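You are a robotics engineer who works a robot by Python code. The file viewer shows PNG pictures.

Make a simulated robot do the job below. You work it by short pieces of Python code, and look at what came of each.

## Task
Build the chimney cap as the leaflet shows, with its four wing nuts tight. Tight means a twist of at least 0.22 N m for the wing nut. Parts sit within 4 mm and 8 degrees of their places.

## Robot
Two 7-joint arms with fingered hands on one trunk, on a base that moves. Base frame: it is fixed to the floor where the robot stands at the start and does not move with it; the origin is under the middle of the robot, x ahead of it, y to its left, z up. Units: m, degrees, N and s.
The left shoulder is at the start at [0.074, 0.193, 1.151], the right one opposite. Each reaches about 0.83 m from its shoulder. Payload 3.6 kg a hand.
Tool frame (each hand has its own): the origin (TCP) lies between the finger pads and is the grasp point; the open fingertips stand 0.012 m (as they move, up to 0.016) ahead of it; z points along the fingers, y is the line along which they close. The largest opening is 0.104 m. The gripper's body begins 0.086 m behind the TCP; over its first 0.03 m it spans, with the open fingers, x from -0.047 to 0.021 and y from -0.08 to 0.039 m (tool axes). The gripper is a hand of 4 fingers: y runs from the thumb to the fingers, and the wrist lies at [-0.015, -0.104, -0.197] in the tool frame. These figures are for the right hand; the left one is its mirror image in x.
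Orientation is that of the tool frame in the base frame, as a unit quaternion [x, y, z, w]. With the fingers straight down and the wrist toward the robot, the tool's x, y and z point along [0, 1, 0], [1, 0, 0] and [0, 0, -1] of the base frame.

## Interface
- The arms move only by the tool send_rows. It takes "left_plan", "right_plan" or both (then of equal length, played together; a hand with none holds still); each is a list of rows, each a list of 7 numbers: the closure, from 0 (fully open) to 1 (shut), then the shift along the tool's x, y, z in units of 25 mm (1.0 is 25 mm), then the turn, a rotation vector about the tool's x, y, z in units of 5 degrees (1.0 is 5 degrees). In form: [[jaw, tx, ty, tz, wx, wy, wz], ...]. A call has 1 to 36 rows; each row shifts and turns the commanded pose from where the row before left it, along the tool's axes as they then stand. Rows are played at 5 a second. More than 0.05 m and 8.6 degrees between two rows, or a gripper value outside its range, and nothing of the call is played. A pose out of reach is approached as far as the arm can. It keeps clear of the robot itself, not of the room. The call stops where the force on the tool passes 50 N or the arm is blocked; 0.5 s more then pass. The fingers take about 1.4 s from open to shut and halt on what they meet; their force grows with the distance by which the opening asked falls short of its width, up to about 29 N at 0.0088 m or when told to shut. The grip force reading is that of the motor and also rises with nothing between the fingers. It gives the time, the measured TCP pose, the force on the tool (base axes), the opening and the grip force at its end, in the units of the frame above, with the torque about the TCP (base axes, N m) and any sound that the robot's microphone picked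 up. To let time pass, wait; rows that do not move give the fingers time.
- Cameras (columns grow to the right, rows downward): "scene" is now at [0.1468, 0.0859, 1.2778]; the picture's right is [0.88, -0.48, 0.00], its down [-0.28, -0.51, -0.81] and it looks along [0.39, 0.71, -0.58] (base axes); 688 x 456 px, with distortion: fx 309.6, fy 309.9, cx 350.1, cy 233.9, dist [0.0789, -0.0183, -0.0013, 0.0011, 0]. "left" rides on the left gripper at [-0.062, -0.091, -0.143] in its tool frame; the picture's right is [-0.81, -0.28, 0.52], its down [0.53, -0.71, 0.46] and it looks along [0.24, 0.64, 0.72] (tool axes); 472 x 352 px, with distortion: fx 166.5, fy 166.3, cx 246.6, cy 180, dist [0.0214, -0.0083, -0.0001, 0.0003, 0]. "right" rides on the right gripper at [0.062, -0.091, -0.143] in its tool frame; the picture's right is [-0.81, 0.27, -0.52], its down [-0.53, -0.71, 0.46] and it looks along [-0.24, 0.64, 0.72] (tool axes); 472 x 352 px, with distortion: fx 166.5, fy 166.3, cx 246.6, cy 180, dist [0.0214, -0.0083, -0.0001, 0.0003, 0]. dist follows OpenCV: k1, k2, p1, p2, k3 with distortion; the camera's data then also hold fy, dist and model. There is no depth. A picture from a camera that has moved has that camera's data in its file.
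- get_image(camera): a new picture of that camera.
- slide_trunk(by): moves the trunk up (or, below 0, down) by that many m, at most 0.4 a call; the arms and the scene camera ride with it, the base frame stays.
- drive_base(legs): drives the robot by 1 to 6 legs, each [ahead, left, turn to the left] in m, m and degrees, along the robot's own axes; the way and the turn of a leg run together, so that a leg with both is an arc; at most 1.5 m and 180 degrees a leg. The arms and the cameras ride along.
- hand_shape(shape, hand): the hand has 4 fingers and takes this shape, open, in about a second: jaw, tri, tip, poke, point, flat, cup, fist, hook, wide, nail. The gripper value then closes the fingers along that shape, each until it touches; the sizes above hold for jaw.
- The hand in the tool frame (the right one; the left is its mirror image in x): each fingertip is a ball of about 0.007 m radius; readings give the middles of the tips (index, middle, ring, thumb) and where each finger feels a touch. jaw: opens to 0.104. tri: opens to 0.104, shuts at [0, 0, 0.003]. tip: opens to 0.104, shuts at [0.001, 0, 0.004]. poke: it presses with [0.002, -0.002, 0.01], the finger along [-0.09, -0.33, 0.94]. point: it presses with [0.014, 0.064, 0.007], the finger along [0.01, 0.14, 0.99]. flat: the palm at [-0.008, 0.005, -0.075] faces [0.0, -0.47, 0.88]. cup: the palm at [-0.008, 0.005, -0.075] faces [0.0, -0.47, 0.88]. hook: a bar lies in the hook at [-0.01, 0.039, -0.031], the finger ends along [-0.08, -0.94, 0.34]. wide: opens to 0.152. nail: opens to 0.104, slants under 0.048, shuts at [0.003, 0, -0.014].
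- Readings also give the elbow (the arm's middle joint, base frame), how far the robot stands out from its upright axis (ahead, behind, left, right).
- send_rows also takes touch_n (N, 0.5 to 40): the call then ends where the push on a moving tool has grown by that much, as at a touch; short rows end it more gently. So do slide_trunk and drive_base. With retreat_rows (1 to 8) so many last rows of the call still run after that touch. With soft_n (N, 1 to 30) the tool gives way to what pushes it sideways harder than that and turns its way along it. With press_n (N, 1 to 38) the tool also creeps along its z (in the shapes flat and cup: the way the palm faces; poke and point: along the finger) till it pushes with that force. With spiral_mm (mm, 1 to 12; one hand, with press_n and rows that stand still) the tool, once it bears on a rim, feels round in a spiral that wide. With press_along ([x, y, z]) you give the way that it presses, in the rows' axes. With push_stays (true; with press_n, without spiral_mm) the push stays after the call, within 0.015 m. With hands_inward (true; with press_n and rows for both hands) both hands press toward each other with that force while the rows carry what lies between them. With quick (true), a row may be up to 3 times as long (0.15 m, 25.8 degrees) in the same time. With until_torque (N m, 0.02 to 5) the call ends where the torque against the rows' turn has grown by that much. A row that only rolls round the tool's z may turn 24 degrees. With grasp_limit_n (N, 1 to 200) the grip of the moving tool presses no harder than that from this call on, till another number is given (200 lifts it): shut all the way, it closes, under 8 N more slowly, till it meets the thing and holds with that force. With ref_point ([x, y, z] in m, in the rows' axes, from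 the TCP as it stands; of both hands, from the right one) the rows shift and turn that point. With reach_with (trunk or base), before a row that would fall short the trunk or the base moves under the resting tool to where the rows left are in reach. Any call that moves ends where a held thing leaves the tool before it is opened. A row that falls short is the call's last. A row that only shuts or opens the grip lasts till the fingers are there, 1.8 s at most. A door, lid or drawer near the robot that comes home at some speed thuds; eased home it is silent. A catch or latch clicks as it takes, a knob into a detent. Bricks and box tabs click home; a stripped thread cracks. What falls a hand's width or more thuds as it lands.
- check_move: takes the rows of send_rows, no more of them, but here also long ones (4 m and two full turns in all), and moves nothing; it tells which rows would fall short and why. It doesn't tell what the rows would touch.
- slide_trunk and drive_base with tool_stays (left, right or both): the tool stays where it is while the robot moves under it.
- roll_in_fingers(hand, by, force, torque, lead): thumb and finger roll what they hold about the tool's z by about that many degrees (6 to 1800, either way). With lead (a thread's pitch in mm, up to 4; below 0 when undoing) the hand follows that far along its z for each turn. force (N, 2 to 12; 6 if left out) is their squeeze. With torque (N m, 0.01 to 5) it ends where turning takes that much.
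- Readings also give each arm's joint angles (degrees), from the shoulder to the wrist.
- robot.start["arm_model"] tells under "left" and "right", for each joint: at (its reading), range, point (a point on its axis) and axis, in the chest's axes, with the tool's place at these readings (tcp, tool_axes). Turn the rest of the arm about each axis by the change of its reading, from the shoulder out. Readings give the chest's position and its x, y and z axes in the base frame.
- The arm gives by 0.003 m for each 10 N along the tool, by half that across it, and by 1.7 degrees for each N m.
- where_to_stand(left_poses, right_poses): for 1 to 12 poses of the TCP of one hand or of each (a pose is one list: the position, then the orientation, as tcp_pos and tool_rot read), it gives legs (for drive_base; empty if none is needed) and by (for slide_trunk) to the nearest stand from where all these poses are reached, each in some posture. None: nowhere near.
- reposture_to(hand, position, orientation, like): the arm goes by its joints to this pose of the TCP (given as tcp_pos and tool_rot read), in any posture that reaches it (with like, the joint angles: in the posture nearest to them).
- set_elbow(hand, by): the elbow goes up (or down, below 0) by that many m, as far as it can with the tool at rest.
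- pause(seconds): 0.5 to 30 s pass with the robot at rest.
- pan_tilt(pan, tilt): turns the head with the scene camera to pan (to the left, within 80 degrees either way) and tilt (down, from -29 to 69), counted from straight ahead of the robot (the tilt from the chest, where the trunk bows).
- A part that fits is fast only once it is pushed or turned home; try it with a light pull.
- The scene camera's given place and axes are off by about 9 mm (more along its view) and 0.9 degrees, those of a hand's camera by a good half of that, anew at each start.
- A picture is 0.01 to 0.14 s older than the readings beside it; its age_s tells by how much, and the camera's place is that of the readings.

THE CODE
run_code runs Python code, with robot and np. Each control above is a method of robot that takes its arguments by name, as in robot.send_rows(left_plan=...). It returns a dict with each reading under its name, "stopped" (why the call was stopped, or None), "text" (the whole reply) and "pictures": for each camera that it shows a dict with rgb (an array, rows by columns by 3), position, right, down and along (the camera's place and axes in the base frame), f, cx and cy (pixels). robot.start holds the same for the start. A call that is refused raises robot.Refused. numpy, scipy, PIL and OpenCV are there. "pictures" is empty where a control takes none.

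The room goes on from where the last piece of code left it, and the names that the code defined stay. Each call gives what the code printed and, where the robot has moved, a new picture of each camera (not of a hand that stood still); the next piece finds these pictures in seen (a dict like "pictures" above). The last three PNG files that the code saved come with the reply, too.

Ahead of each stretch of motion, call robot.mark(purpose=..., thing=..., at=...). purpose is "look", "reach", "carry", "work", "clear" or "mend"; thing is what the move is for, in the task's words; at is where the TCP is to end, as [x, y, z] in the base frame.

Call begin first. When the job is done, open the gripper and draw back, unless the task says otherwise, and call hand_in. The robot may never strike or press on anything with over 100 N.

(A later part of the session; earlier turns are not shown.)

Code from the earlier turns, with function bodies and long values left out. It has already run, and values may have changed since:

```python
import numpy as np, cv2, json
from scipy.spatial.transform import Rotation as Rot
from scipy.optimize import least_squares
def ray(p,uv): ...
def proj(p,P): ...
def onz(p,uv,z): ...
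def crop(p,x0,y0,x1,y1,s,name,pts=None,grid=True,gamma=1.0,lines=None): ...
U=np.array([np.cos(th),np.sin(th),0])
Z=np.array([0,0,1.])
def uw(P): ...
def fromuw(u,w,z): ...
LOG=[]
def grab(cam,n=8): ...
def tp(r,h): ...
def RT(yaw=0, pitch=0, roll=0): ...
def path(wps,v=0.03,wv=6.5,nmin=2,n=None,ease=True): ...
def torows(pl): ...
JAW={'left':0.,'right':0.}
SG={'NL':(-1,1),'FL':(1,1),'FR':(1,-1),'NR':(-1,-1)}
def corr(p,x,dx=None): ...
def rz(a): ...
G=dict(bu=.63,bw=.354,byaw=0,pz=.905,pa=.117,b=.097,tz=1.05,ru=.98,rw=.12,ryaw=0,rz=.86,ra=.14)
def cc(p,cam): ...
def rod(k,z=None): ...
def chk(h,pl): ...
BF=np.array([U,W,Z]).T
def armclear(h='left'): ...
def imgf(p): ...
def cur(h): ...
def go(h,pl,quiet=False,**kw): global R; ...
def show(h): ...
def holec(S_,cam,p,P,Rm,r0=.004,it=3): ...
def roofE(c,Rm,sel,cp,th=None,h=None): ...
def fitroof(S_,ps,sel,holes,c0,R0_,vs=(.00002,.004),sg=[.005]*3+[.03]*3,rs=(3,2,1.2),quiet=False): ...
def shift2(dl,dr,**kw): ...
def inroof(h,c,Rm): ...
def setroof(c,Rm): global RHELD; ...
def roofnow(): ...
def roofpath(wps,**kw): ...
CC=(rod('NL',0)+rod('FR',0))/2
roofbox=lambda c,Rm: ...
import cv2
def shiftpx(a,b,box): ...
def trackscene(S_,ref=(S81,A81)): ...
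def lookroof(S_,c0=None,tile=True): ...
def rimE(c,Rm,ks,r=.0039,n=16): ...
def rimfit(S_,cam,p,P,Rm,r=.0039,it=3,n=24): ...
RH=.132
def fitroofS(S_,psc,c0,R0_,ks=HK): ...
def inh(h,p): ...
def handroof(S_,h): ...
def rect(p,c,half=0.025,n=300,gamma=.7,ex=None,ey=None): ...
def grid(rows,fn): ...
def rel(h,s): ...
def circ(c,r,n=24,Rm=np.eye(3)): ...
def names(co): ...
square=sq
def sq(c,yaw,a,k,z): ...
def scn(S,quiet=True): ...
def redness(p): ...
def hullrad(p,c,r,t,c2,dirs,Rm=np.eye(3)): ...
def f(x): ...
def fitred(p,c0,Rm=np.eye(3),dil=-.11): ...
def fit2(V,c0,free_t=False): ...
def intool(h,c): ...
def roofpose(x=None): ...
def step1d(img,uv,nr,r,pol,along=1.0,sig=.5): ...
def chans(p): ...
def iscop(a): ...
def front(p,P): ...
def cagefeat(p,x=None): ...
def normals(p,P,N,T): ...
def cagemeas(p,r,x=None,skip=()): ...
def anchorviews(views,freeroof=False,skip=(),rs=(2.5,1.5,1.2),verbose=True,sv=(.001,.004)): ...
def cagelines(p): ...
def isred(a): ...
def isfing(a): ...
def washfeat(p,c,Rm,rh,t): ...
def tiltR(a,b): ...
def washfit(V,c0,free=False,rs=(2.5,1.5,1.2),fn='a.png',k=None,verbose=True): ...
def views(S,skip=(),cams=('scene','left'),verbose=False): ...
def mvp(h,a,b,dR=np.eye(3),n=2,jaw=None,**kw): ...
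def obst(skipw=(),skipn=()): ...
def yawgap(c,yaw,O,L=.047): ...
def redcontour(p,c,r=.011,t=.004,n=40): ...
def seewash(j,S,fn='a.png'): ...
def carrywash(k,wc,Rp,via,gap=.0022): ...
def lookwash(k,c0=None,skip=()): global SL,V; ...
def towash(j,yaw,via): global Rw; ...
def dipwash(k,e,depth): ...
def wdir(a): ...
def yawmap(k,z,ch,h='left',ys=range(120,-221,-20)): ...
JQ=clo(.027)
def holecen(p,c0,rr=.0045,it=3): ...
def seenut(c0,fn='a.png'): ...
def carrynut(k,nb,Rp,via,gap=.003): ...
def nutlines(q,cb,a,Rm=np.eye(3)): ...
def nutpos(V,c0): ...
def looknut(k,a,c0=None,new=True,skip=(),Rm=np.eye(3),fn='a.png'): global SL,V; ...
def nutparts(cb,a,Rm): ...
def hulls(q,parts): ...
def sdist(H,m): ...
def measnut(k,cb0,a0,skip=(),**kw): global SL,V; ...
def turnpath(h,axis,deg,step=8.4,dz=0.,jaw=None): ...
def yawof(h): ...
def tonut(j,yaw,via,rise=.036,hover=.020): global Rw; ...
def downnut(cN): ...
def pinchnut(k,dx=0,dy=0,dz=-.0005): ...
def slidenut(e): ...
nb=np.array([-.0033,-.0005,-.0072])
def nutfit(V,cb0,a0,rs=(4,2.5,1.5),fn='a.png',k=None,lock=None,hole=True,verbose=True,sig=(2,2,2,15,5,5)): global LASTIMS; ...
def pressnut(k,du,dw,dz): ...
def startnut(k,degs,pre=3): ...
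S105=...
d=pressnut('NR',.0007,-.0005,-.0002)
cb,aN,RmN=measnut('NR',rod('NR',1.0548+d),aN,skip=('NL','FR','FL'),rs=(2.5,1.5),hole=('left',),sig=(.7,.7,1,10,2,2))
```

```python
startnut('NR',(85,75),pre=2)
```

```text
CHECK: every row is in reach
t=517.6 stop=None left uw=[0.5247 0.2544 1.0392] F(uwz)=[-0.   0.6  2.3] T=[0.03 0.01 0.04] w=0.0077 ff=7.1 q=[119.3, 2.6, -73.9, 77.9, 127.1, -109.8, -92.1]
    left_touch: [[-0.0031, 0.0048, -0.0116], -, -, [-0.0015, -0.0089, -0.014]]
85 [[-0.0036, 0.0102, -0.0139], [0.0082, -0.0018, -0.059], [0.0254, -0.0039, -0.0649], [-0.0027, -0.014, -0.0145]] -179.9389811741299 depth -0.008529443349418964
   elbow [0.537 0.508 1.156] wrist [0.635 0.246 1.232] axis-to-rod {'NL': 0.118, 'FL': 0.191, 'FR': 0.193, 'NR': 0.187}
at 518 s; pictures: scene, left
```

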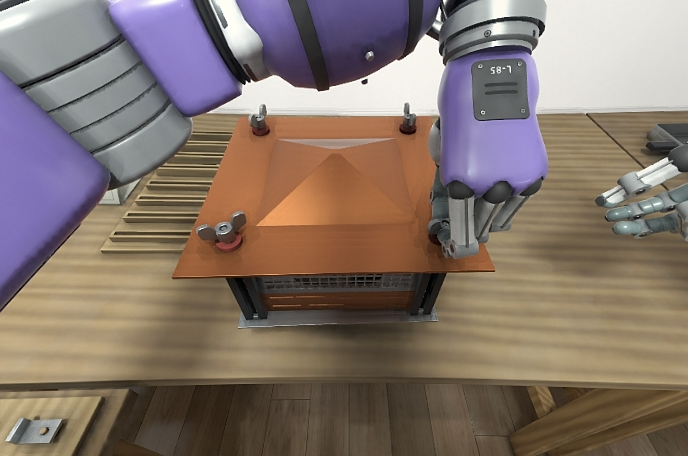

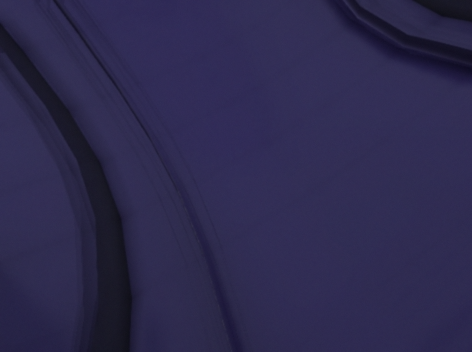

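```python
p0,R0,_=cur('left');RK=RT(-75)
tg=rod('NR',1.092)+BF@np.r_[rz(25)@np.array([.018,0]),0]
pl=path([(p0,R0,JQ),(p0+Z*.038,R0,JQ),(tg,RK,JQ)],wv=8);r=chk('left',pl)
if 'every row is in reach' in r['text']:
    robot.mark(purpose='clear',thing='wing nut',at=[float(x) for x in tg])
    go('left',[[JQ,0,0,0,0,0,0]]+torows(pl))
    robot.mark(purpose='reach',thing='wing nut',at=[float(x) for x in tg-Z*.032])
    R=robot.hand_shape(shape='poke',hand='left');LOG.append(R['text']);JAW['left']=0.;show('left');print(R['left_fingertips']);armclear()
    SL={c:grab(c,12) for c in('scene','left')};V=views(SL,skip=tuple(SG),verbose=True)
    NS={};ims=[]
    for k,a in(('NR',-66),('NL',-55),('FL',-25),('FR',8)):
        cb,a,_=nutfit({'scene':V['scene']},rod(k,1.0468),a,k=k,rs=(3,2,1.5),hole=False,sig=(.05,.05,2,15,.2,.2),fn='a.png');NS[k]=[cb[2],a];ims+=LASTIMS
    grid([ims[:2],ims[2:]],'a.png')
```

```text
CHECK: every row is in reach
t=522.2 stop=None left uw=[0.5447 0.2638 1.0901] F(uwz)=[ 0.7 -0.7 -0.2] T=[-0.02 -0.03  0.02] w=0.0269 ff=0.2 q=[140.5, 30.3, -87.0, 116.0, 102.9, -57.9, 15.2]
t=523.8 stop=None left uw=[0.5444 0.2638 1.0903] F(uwz)=[0.6 0.5 0.7] T=[-0.03 -0.01  0.01] w=0.0 ff=0.2 q=[140.4, 30.3, -87.0, 116.0, 103.0, -57.9, 15.0]
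[[-0.0024, 0.0053, 0.0052], [0.0088, -0.0022, -0.0429], [0.0249, -0.0069, -0.0515], [-0.0122, 0.0006, -0.039]]
   elbow [0.49  0.654 1.254] wrist [0.529 0.369 1.286] axis-to-rod {'NL': 0.221, 'FL': 0.293, 'FR': 0.316, 'NR': 0.257}
   scene rms 0.18 e0v:0.00(28) e1:0.02(30) e2:0.05(23) e3:-0.04(12) | dv [ 0.5 -0.6 -0.2] [-0.16 -0.08  0.13] dil [-0.05  0.    0.47]
   left rms 0.13 e0v:0.08(18) e2:-0.04(17) e3:-0.06(15) | dv [-0.6 -0.5  0.5] [ 0.02  0.06 -0.13] dil [0.05 0.   0.13]
   scene ['-0.15±0.23(16)', '0.08±0.23(27)', '0.01±0.42(14)'] hole [-0.35  0.45]
   wings at -59.9 tilt [ 0. -0.] sd [0.05 0.05 0.22 0.49 0.2  0.2 ] underside - rod tip [-0.   -0.01 -7.82]
   scene ['-0.01±0.40(17)', '-0.00±0.28(29)', '0.00±0.27(32)'] hole [0.8  0.07]
   wings at -55.6 tilt [0.  0.1] sd [0.05 0.05 0.13 0.63 0.2  0.21] underside - rod tip [ 0.01 -0.01 -7.77]
   scene ['0.24±0.82(8)', '-0.07±0.13(16)', '0.09±0.16(10)'] hole [ 3.2  -1.03]
   wings at -15.0 tilt [-0. -0.] sd [0.05 0.05 0.29 0.78 0.19 0.2 ] underside - rod tip [-0.    0.01 -7.8 ]
   scene ['-0.05±0.35(10)', '0.09±0.20(10)', '-'] hole [2.79 1.45]
   wings at 9.3 tilt [-0. -0.] sd [0.05 0.05 0.41 1.11 0.2  0.2 ] underside - rod tip [-0.   -0.01 -8.79]
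at 524 s; pictures: scene, left, a.png
```

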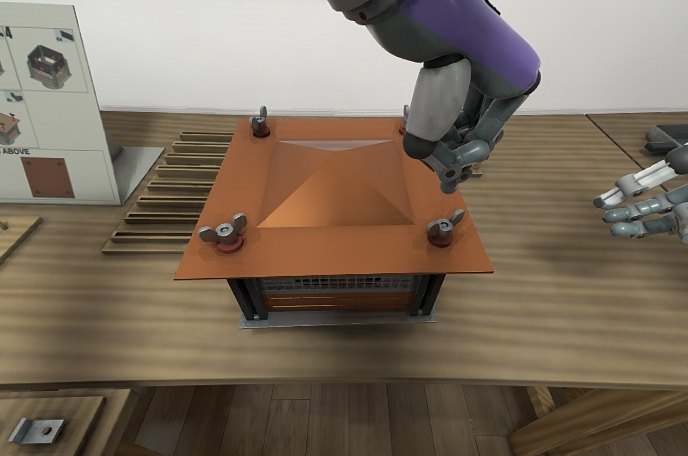

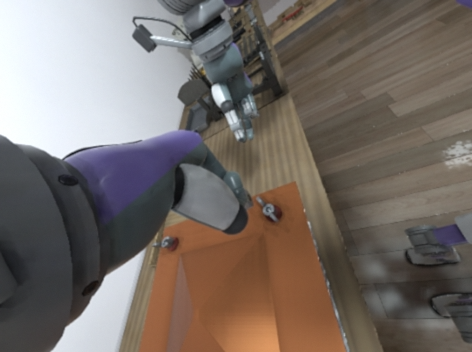

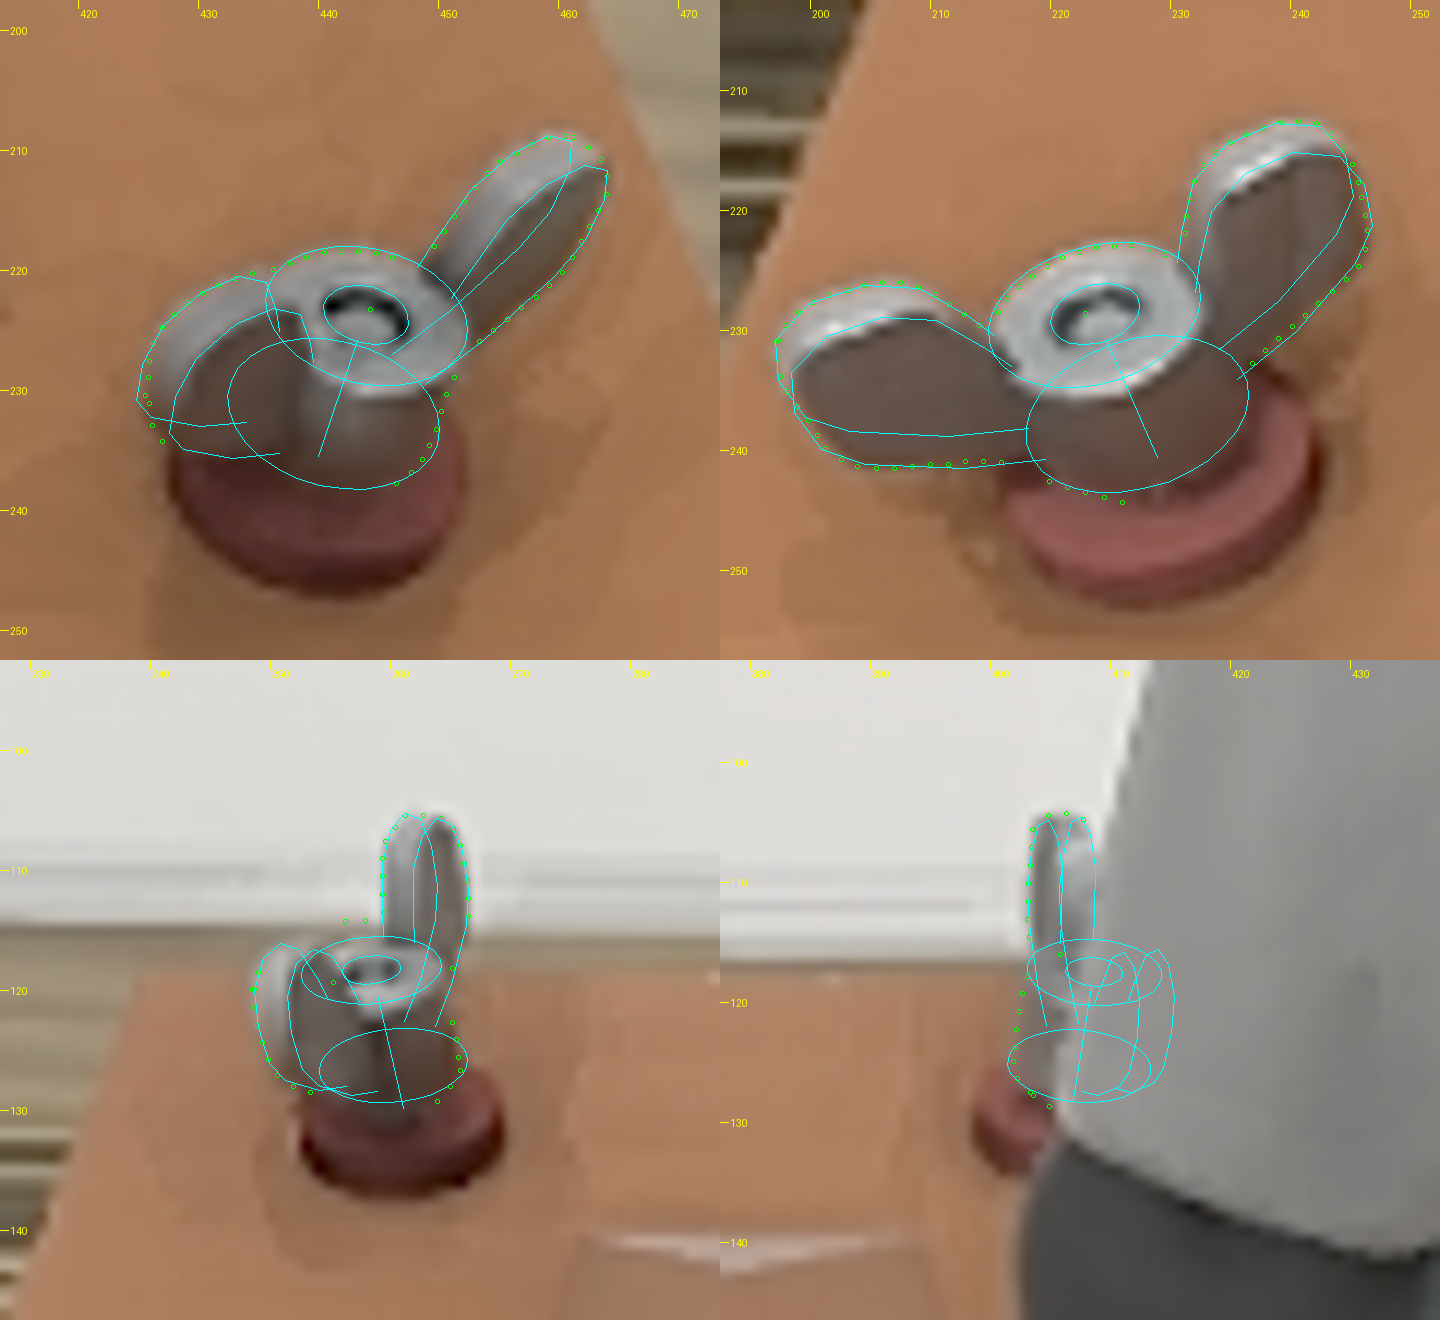

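```python
ft=np.array([-.0024,.0053,.0050])
def fpos(k,ang,z,Rr=.0177): return rod(k,z)+wdir(ang)*Rr-RK@ft
def circle(k,a0,a1,z0,z1,step=30,Rr=.0177):
    n=int(np.ceil(abs(a1-a0)/step));return [(fpos(k,a,z,Rr),RK,0.) for a,z in zip(np.linspace(a0,a1,n+1)[1:],np.linspace(z0,z1,n+1)[1:])]
def seeturn(k,a,z,hole=False,cams=('scene',),fn='a.png',rs=(3,2,1.5)):
    global SL,V
    SL={c:grab(c,10) for c in('scene','left')};V=views(SL,skip=tuple(SG),cams=cams)
    cb,a,_=nutfit(V,rod(k,z),a,k=k,rs=rs,hole=hole,sig=(.05,.05,2,15,.2,.2),fn=fn);NS[k]=[cb[2],a];return cb[2],a
ZF=1.057
robot.mark(purpose='work',thing='wing nut',at=[float(x) for x in fpos('NR',-30,ZF)])
go('left',path([cur('left'),(fpos('NR',30,ZF),RK,0.)],n=4))
go('left',[cur('left')]+circle('NR',30,-390,ZF,ZF,step=22),touch_n=3);print(R['left_fingertips'])
seeturn('NR',-60,1.0457)
```

```text
t=524.9 stop=None left uw=[0.5426 0.2695 1.0606] F(uwz)=[1.4 0.6 0.8] T=[-0.01 -0.01 -0.02] w=0.0 ff=0.0 q=[137.6, 31.5, -89.0, 118.6, 99.2, -56.3, 16.0]
t=526.8 stop=stopped in row 5 (left hand): the force on the tool changed by as much as was asked; the commanded pose now lies on the row's line, as far along as the tool got left uw=[0.5389 0.2492 1.0607] F(uwz)=[ 0.5  0.5 -0.2] T=[-0.02  0.01  0.  ] w=0.0 ff=0.0 q=[139.8, 27.6, -89.9, 116.7, 99.3, -55.2, 18.3]
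[[-0.0024, 0.0006, 0.0036], [0.0081, -0.0039, -0.0465], [0.0248, -0.0069, -0.0548], [-0.0059, -0.0031, -0.0412]]
   scene ['-0.27±0.22(6)', '-0.24±0.35(18)', '0.26±0.28(20)'] hole [0.38 0.48]
   wings at -77.8 tilt [-0.1  0.1] sd [0.05 0.06 0.19 0.77 0.2  0.22] underside - rod tip [ 0.01  0.03 -7.33]
at 527 s; pictures: scene, left, a.png
```

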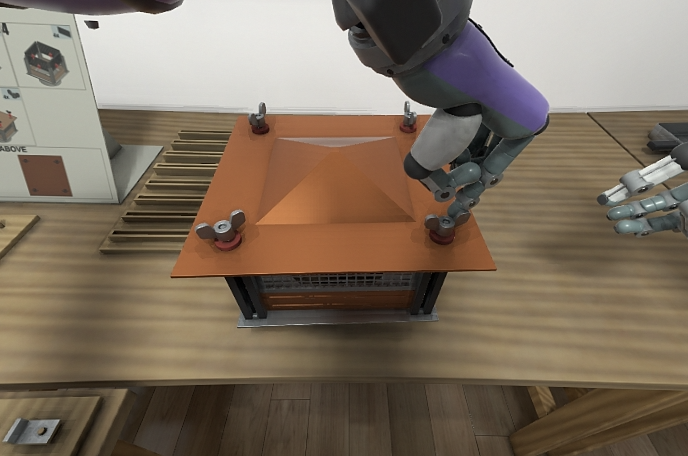

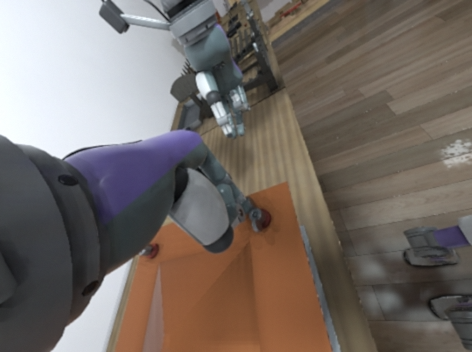

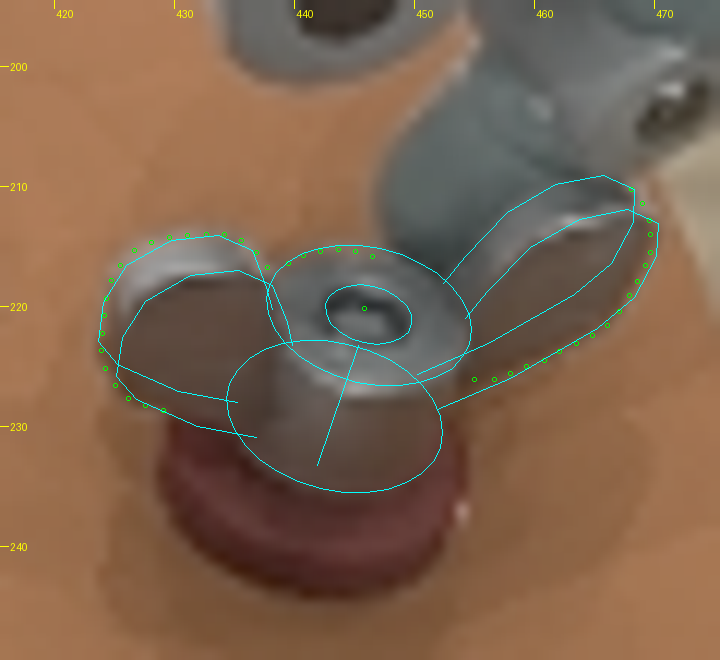

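```python
ft=np.array([-.0024,.0004,.0036])
def fang(k):
    p,Rm,_=cur('left');d=uw(p+Rm@ft)-uw(rod(k));return np.degrees(np.arctan2(d[1],d[0])),np.hypot(d[0],d[1]),uw(p+Rm@ft)[2]
print(fang('NR'))
go('left',[cur('left'),(fpos('NR',-44,ZF),RK,0.)]+circle('NR',-44,-408,ZF,ZF,step=22),touch_n=3);print(R['left_fingertips'],fang('NR'))
seeturn('NR',fang('NR')[0]-30,1.0457)
```

```text
(np.float64(-40.19543884063536), np.float64(0.012313889306205184), np.float64(1.0570996382166737))
t=529.6 stop=stopped in row 9 (left hand): the force on the tool changed by as much as was asked; the commanded pose now lies on the row's line, as far along as the tool got left uw=[0.5135 0.2583 1.0614] F(uwz)=[ 0.7  0.5 -0.1] T=[ 0.01  0.02 -0.01] w=0.0 ff=0.0 q=[140.2, 30.0, -88.5, 122.9, 97.8, -55.2, 22.8]
[[-0.0023, -0.002, 0.0027], [0.0081, -0.0039, -0.0465], [0.0248, -0.0069, -0.0548], [-0.0059, -0.0031, -0.0412]] (np.float64(175.73080849796764), np.float64(0.016053303734960177), np.float64(1.0577996382166737))
   scene ['-', '-0.02±0.09(4)', '-'] hole [6.8  2.12]
   wings at 138.6 tilt [0. 0.] sd [0.05 0.05 0.96 1.11 0.2  0.2 ] underside - rod tip [ 0.   -0.   -7.74]
at 530 s; pictures: scene, left, a.png
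```

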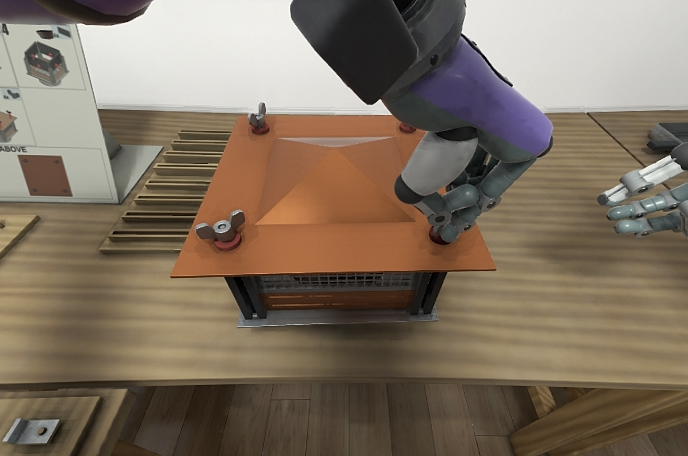

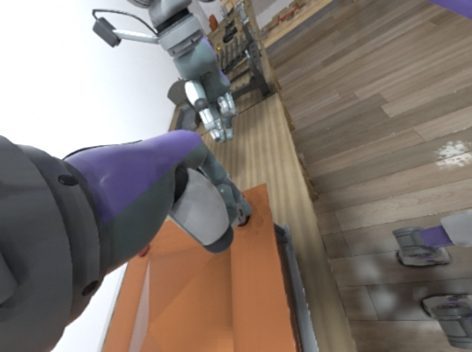

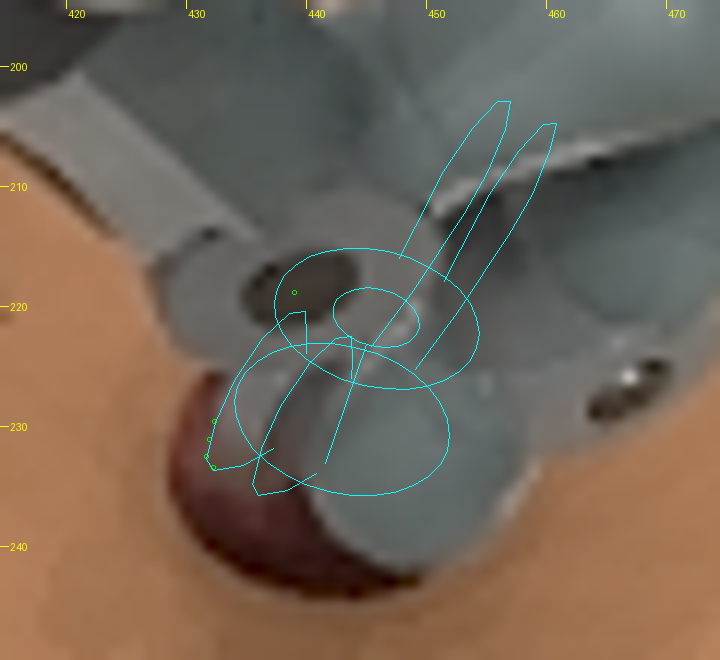

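```python
print(LOG[-1][-900:])
q=V['scene'];pT,Rt=tp(R,'left');tips=pT+np.array(R['left_fingertips'])@Rt.T
crop(q,380,140,520,270,8,'a.png',gamma=.7,pts=proj(q,tips))
q=cc(SL['left'],'left');crop(q,190,160,290,260,10,'b.png',gamma=.6,pts=proj(q,tips),lines=nutlines(q,rod('NR',1.0468),140));
```

```text
[0.907, 0.176, 0.003, -0.382]
right_ft_force: [0.0, 0.3, 0.2]
right_torque: [0.01, 0.0, 0.01]
right_width: 0.0333
right_finger_force: 0.0
right_shape: tri
right_fingertips: [[0.0082, 0.0227, 0.0042], [-0.008, 0.0228, 0.0038], [-0.0248, -0.0066, -0.0547], [-0.0007, -0.0242, 0.0024]]
right_joint angles: [129.2, 78.4, -81.7, 121.8, 101.0, -93.0, 133.4]
right_elbow: [0.3419, -0.0566, 1.1646]
left joints allow a turn about the tool's z of: [180.0, -60.0]
trunk travel left (down, up): [-0.38, 0.156]
robot x, y, heading: [0.037, 0.3615, 17.5]
stands out: [0.475, 0.264, 0.381, 0.56]
chest position: [0.0912, 0.3798, 1.1569]
chest axes: [[0.8277, 0.263, -0.4958], [-0.3028, 0.953, 0.0], [0.4725, 0.1501, 0.8684]]
head pan, tilt: [0.0, 47.9]
stopped in row 9 (left hand): the force on the tool changed by as much as was asked; the commanded pose now lies on the row's line, as far along as the tool got
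at 530 s; pictures: a.png, b.png
```

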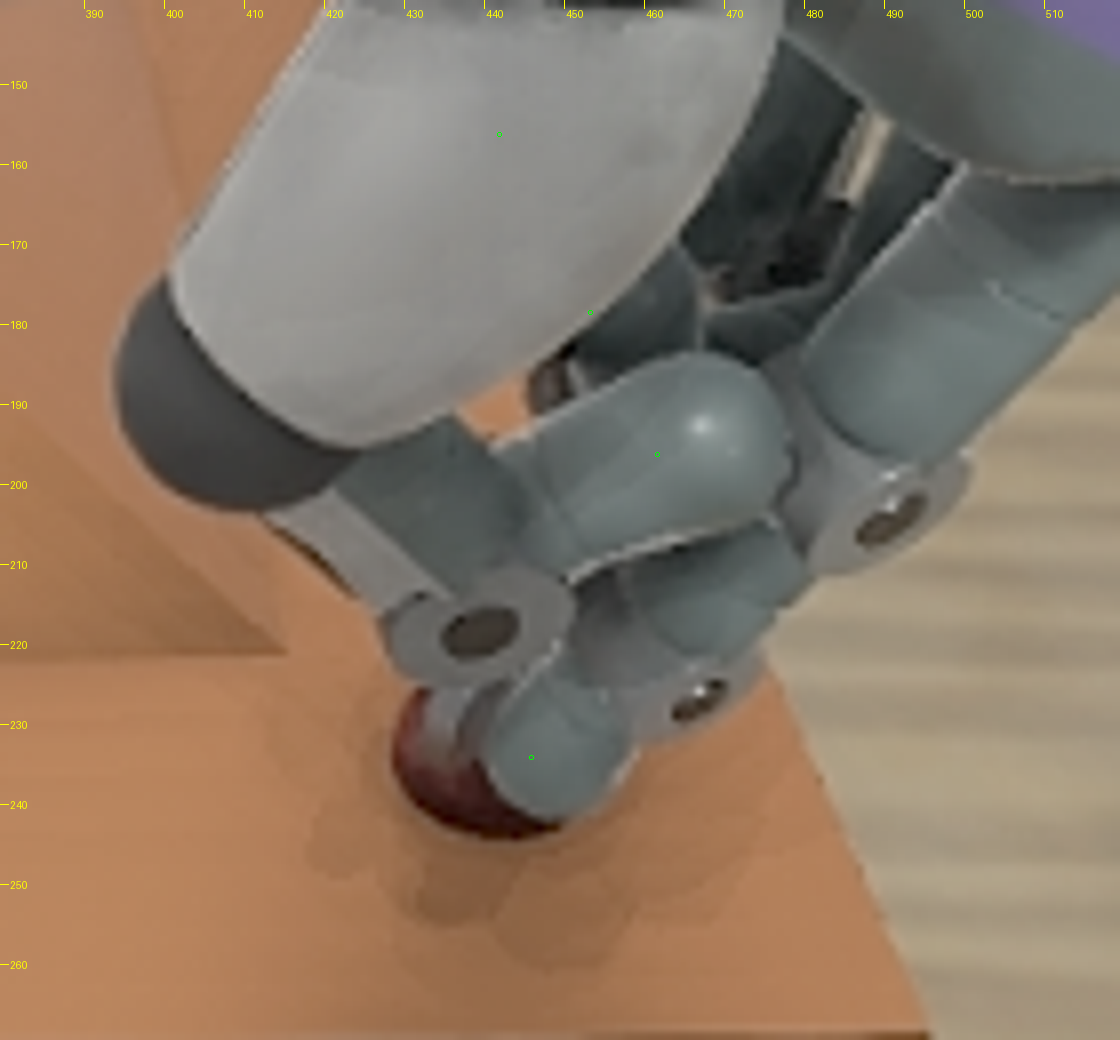

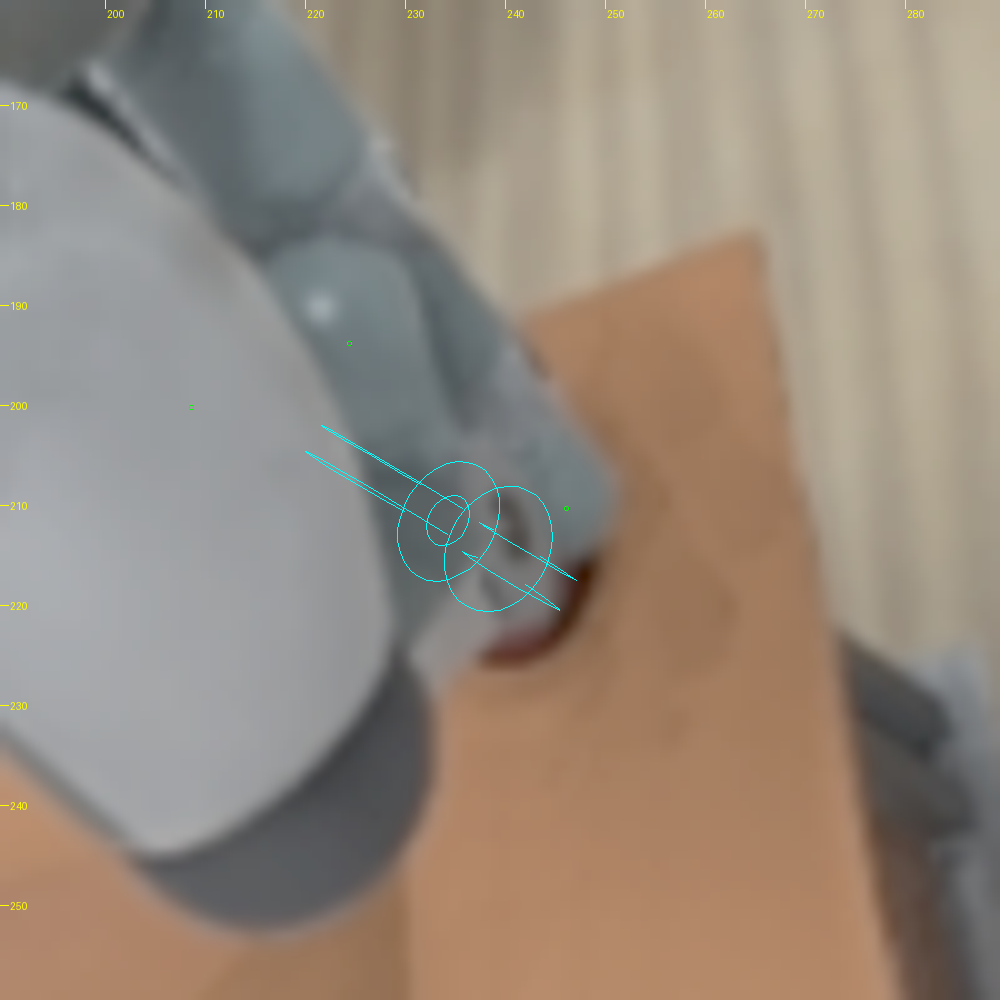

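```python
ft=np.array([-.0024,-.001,.0031])
go('left',[cur('left')]+circle('NR',-184,-400,ZF,ZF,step=22,Rr=.0182),touch_n=6);print(R['left_fingertips'],fang('NR'))
seeturn('NR',fang('NR')[0]-30,1.0457)
```

```text
t=532.8 stop=None left uw=[0.5447 0.2429 1.0589] F(uwz)=[2.1 0.  0. ] T=[-0.01 -0.01  0.01] w=0.0 ff=0.1 q=[138.5, 26.9, -89.5, 116.0, 98.1, -55.0, 18.0]
    left_touch: [[-0.0057, 0.001, 0.0037], -, -, -]
[[-0.0021, 0.0042, 0.0036], [0.0081, -0.0039, -0.0465], [0.0248, -0.0069, -0.0548], [-0.0059, -0.0031, -0.0412]] (np.float64(-40.54818275118998), np.float64(0.019102038654792187), np.float64(1.056286691538138))
   scene ['-0.32±0.13(15)', '0.24±0.56(16)', '0.13±0.39(15)'] hole [0.83 0.65]
   wings at -65.0 tilt [-0.  0.] sd [0.05 0.05 0.23 0.67 0.19 0.2 ] underside - rod tip [ 0.01  0.02 -8.56]
at 533 s; pictures: scene, left, a.png
```

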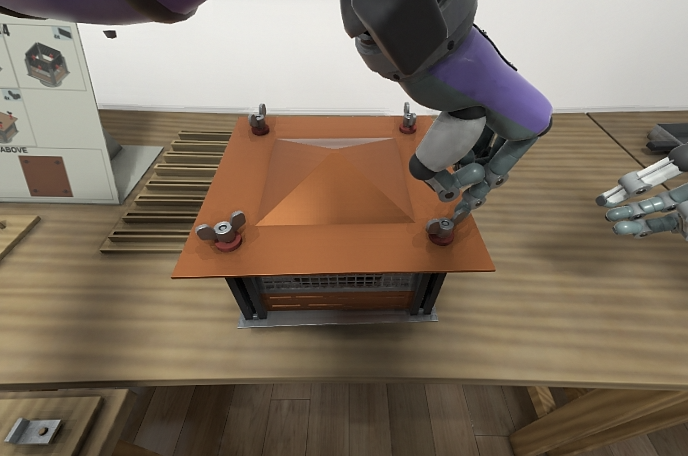

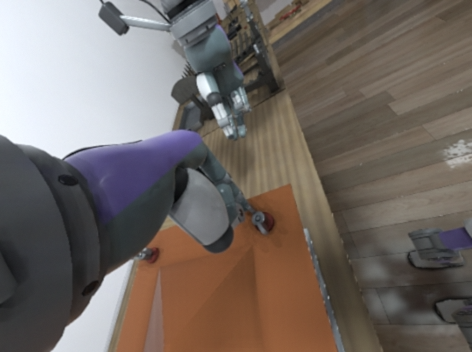

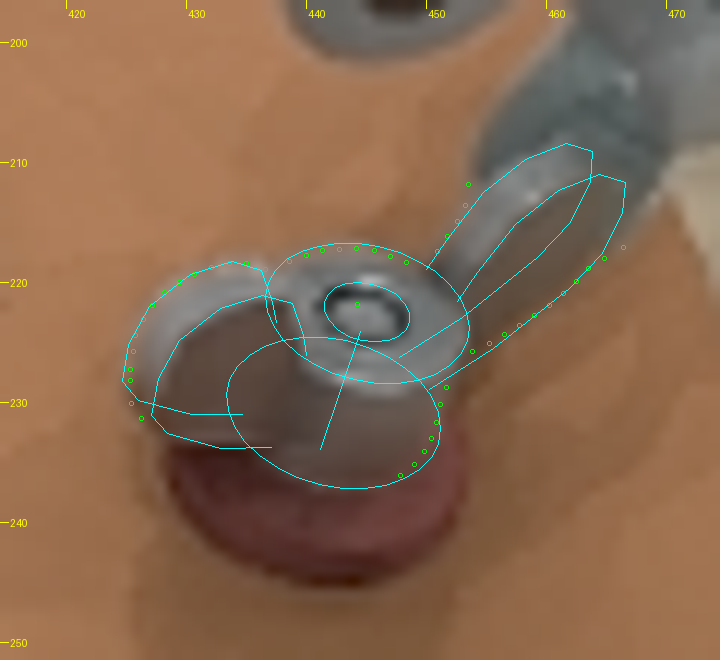

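```python
ft=np.array([-.0024,.0012,.0036]);RC=.0168
go('left',[cur('left'),(fpos('NR',-42,ZF,RC),RK,0.)]+circle('NR',-42,-42-720,ZF,ZF-.001,step=30,Rr=RC),touch_n=6);print(R['left_fingertips'],fang('NR'))
seeturn('NR',fang('NR')[0]-30,NS['NR'][0]-.002)
```

```text
t=541.9 stop=None left uw=[0.5416 0.2469 1.0627] F(uwz)=[1.  1.8 0.8] T=[-0.02  0.02 -0.01] w=0.0 ff=0.1 q=[138.5, 27.7, -88.4, 116.4, 98.9, -56.1, 17.8]
    left_touch: [[-0.0075, 0.0063, 0.0016], -, -, -]
[[-0.0017, 0.0052, 0.0038], [0.0081, -0.0039, -0.0465], [0.0248, -0.0069, -0.0548], [-0.0059, -0.0031, -0.0412]] (np.float64(-41.90582244422624), np.float64(0.01669517468475036), np.float64(1.0571958181871064))
   scene ['-0.32±0.18(11)', '-0.01±0.39(20)', '0.27±0.32(16)'] hole [-9.36  0.31]
   wings at -67.0 tilt [-0.1  0. ] sd [0.05 0.05 0.21 0.67 0.21 0.2 ] underside - rod tip [  0.01   0.02 -10.55]
at 542 s; pictures: scene, left, a.png
```

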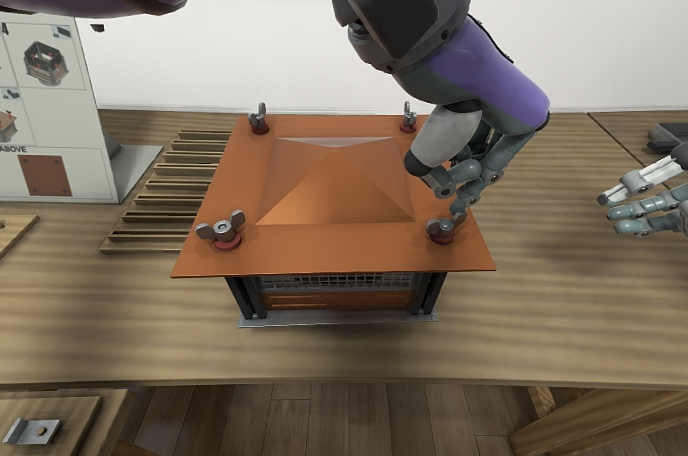

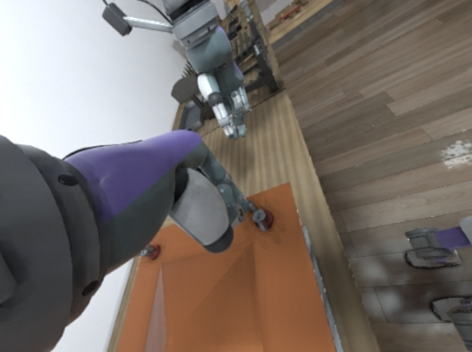

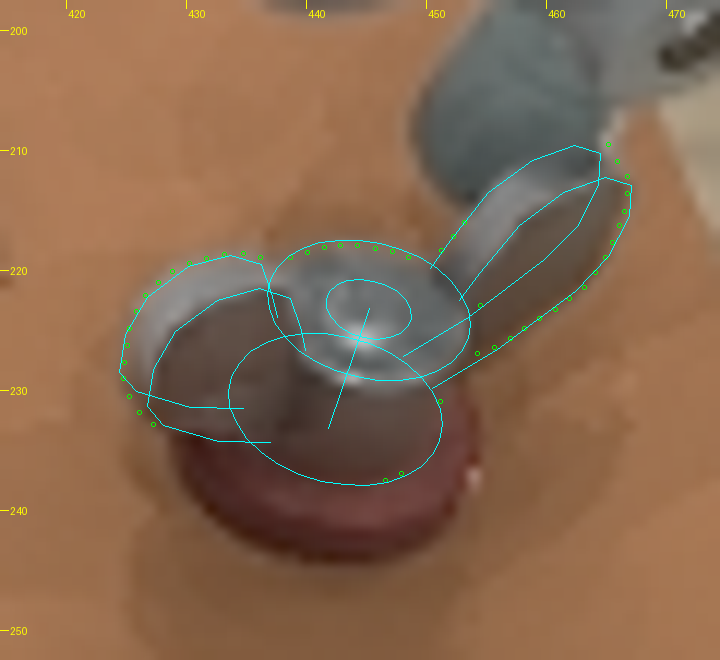

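```python
ft=np.array([-.0022,.0030,.0038]);RC=.0170
a0=fang('NR')[0]
go('left',[cur('left')]+circle('NR',a0,a0-1080,ZF-.003,ZF-.0045,step=30.01,Rr=RC),touch_n=6);print(R['left_fingertips'],fang('NR'))
seeturn('NR',fang('NR')[0]-28,NS['NR'][0]-.0024)
```

```text
t=545.7 stop=stopped in row 10 (left hand): the force on the tool changed by as much as was asked; the commanded pose now lies on the row's line, as far along as the tool got left uw=[0.5323 0.2767 1.0587] F(uwz)=[-1.8  4.   1.3] T=[-0.03 -0.01 -0.02] w=0.0 ff=0.0 q=[137.6, 33.0, -88.1, 121.0, 99.1, -56.5, 16.9]
    left_touch: [[-0.0001, 0.007, -0.0033], -, -, -]
[[-0.0033, -0.0014, 0.0019], [0.0081, -0.0039, -0.0465], [0.0248, -0.0069, -0.0548], [-0.0059, -0.0031, -0.0412]] (np.float64(77.88817545195576), np.float64(0.017440092645581037), np.float64(1.0549020185079714))
   scene ['-0.11±0.09(10)', '0.14±0.10(2)', '0.03±0.28(24)'] hole [2.56 0.46]
   wings at 51.5 tilt [-0.1  0.1] sd [0.05 0.05 0.26 1.24 0.21 0.21] underside - rod tip [  0.01   0.02 -11.38]
at 546 s; pictures: scene, left, a.png
```

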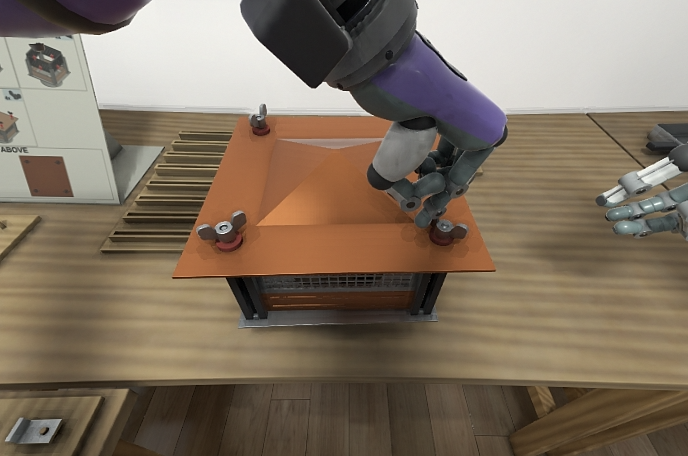

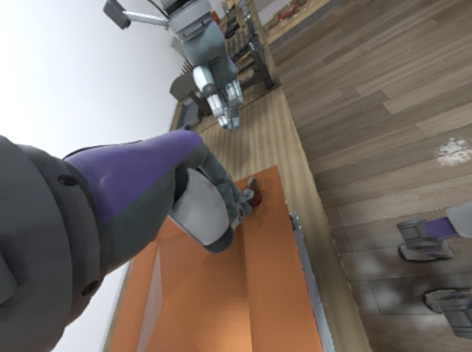

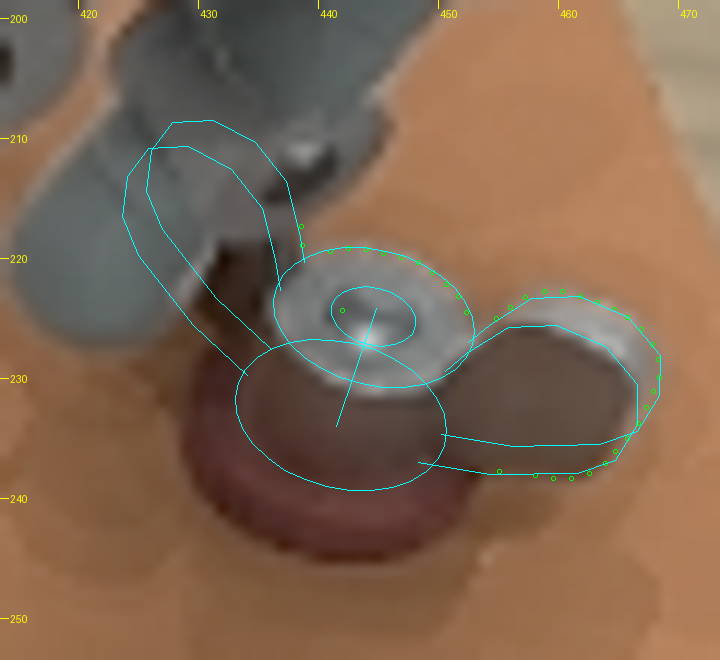

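```python
a0=fang('NR')[0]
pl=[cur('left'),(fpos('NR',a0+6,ZF-.001,RC+.001),RK,0.)]+circle('NR',a0+6,a0-720+6,ZF-.001,ZF-.002,step=30.01,Rr=RC+.0005)
go('left',pl,touch_n=6);print(R['left_fingertips'],fang('NR'))
seeturn('NR',fang('NR')[0]-28,NS['NR'][0]-.0005)
```

```text
t=546.9 stop=stopped in row 3 (left hand): the force on the tool changed by as much as was asked; the commanded pose now lies on the row's line, as far along as the tool got left uw=[0.5321 0.2766 1.0592] F(uwz)=[-1.5  2.6 -0.1] T=[ 0.01  0.02 -0.02] w=0.0 ff=0.0 q=[137.4, 32.9, -87.8, 120.8, 99.4, -56.8, 16.8]
    left_touch: [[0.0028, 0.0094, 0.0028], -, -, -]
[[-0.0025, 0.0025, 0.0045], [0.0081, -0.0039, -0.0465], [0.0248, -0.0069, -0.0548], [-0.0059, -0.0031, -0.0412]] (np.float64(78.57987317099709), np.float64(0.01736349944714266), np.float64(1.0554020185079713))
   scene ['-0.14±0.18(11)', '0.56±0.15(2)', '0.02±0.25(26)'] hole [1.4  0.37]
   wings at 47.5 tilt [0. 0.] sd [0.05 0.05 0.25 1.26 0.19 0.2 ] underside - rod tip [ -0.    -0.   -11.66]
at 547 s; pictures: scene, a.png
```

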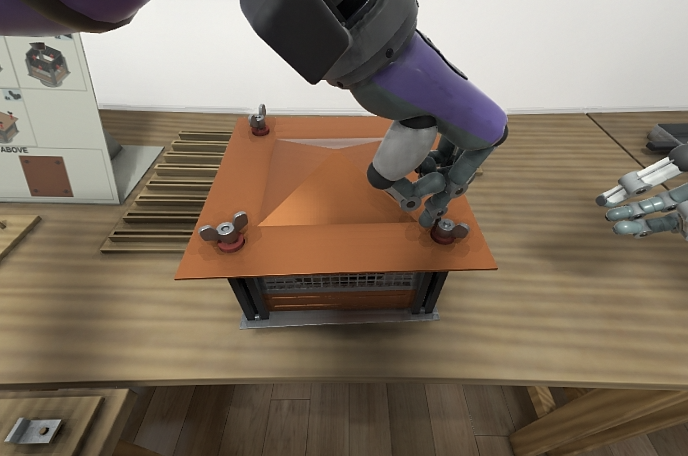

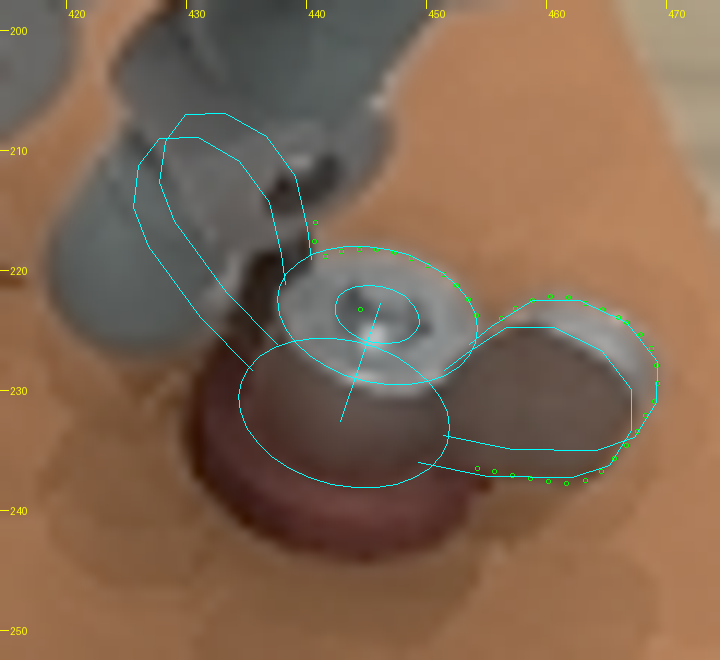

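```python
REFP=views(S105,skip=tuple(SG),cams=('scene',))['scene']
def bgpts():
    o=[]
    for uv,z in(((112,243),.858),((140,215),.865),((160,175),.865),((192,140),.865),((452,132),.875),((470,168),.858),((30,432),.80),((100,400),.80),((25,225),.858),((598,122),.851),((660,140),.5),((135,395),.83),((545,400),.4),((130,202),.852),((155,152),.852)): o.append(onz(REFP,uv,z))
    for uv in((48,178),(45,68),(15,150)):
        oo,v=ray(REFP,uv);n=U*(1.116-.852)-Z*(.91-.77);p0=fromuw(.77,.9,.852);o.append(oo+v*((p0-oo)@n)/(v@n))
    return np.array(o)
BGP=bgpts()
def gray(p): return (imgf(p)@np.array([.3,.59,.11])).astype(np.float32)
def scnbg(S,verbose=False):
    p0=cc(S['scene'],'scene');p0['f32']=S['scene']['f32'];g0,g1=gray(REFP),gray(p0);m=[];ok=[]
    for P in BGP:
        a=proj(REFP,P);b=proj(p0,P);T=cv2.getRectSubPix(g0,(21,21),(float(a[0]),float(a[1])));I=cv2.getRectSubPix(g1,(37,37),(float(b[0]),float(b[1])))
        r=cv2.matchTemplate(I,T,cv2.TM_CCOEFF_NORMED);y,x=np.unravel_index(r.argmax(),r.shape);good=r.max()>.9 and 0<x<16 and 0<y<16;d=np.zeros(2)
        if good:
            Wm=np.array([[1,0,x],[0,1,y]],np.float32)
            try: _,Wm=cv2.findTransformECC(T,I,Wm,cv2.MOTION_TRANSLATION,(3,40,1e-5),None,1);d=Wm[:,2]-8
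            except cv2.error: good=False
        m.append(b+d);ok.append(good)
    m=np.array(m);ok=np.array(ok);sc=np.r_[[.003]*3,[.01]*3]
    s=least_squares(lambda y:np.r_[((proj(corr(p0,y*sc),BGP)-m)[ok]/.25).ravel(),y],np.zeros(6),loss='soft_l1');q=corr(p0,s.x*sc)
    if verbose: print('   bg',ok.sum(),'rms %.2f'%(proj(q,BGP)-m)[ok].std(),(s.x*sc*1e3).round(1))
    return q
def setcage(du,dw,dy):
    global CC
    G['bu']+=du;G['bw']+=dw;G['byaw']+=dy;CC=fromuw(G['bu'],G['bw'],0.)
G00=dict(G)
def cagepose(S,verbose=True):
    q=scnbg(S,verbose);qa=anchorviews({'s':q},skip=tuple(SG),rs=(5,3,2,1.2),sv=(.003,.01),verbose=verbose)[0]['s']
    P=np.vstack([square(*roofpose(),RH)[:4],[rod(k) for k in SG]]);uv=proj(qa,P)
    def f(x): D=Rot.from_euler('z',x[2],degrees=True).as_matrix();return (proj(q,CC+(P-CC)@D.T+BF@np.r_[x[:2],0]*1e-3)-uv).ravel()
    s=least_squares(f,np.zeros(3));setcage(s.x[0]*1e-3,s.x[1]*1e-3,s.x[2])
    print('   cap moved by',s.x.round(2),'rms %.2f'%s.fun.std(),'| in all',np.round([(G['bu']-G00['bu'])*1e3,(G['bw']-G00['bw'])*1e3,G['byaw']-G00['byaw']],2));return q
q=cagepose(SL);q=cagepose(SL)
def scn(S,quiet=True): return scnbg(S)
crop(q,165,95,505,335,4,'a.png',lines=cagelines(q));
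```

```text
   bg 12 rms 0.19 [ 0.7 -1.2 -0.4 -2.1 -1.7 -1.1]
   s rms 0.26 e0v:-0.05(30) e1:0.01(30) e2:0.02(20) e3:-0.02(12) | dv [-4.9 -0.3  0. ] [-0.03  0.49  0.38] dil [-0.02  0.    0.09]
   cap moved by [-0.31 -1.49  0.57] rms 0.09 | in all [-0.31 -1.49  0.57]
   bg 12 rms 0.19 [ 0.7 -1.2 -0.4 -2.1 -1.7 -1.1]
   s rms 0.25 e0v:-0.01(29) e1:0.01(30) e2:0.04(20) e3:-0.03(12) | dv [-0.9 -0.1 -0.1] [-0.02  0.15 -0.05] dil [-0.03  0.    0.11]
   cap moved by [ 0.01 -0.02  0.  ] rms 0.12 | in all [-0.3  -1.51  0.57]
at 547 s; pictures: a.png
```

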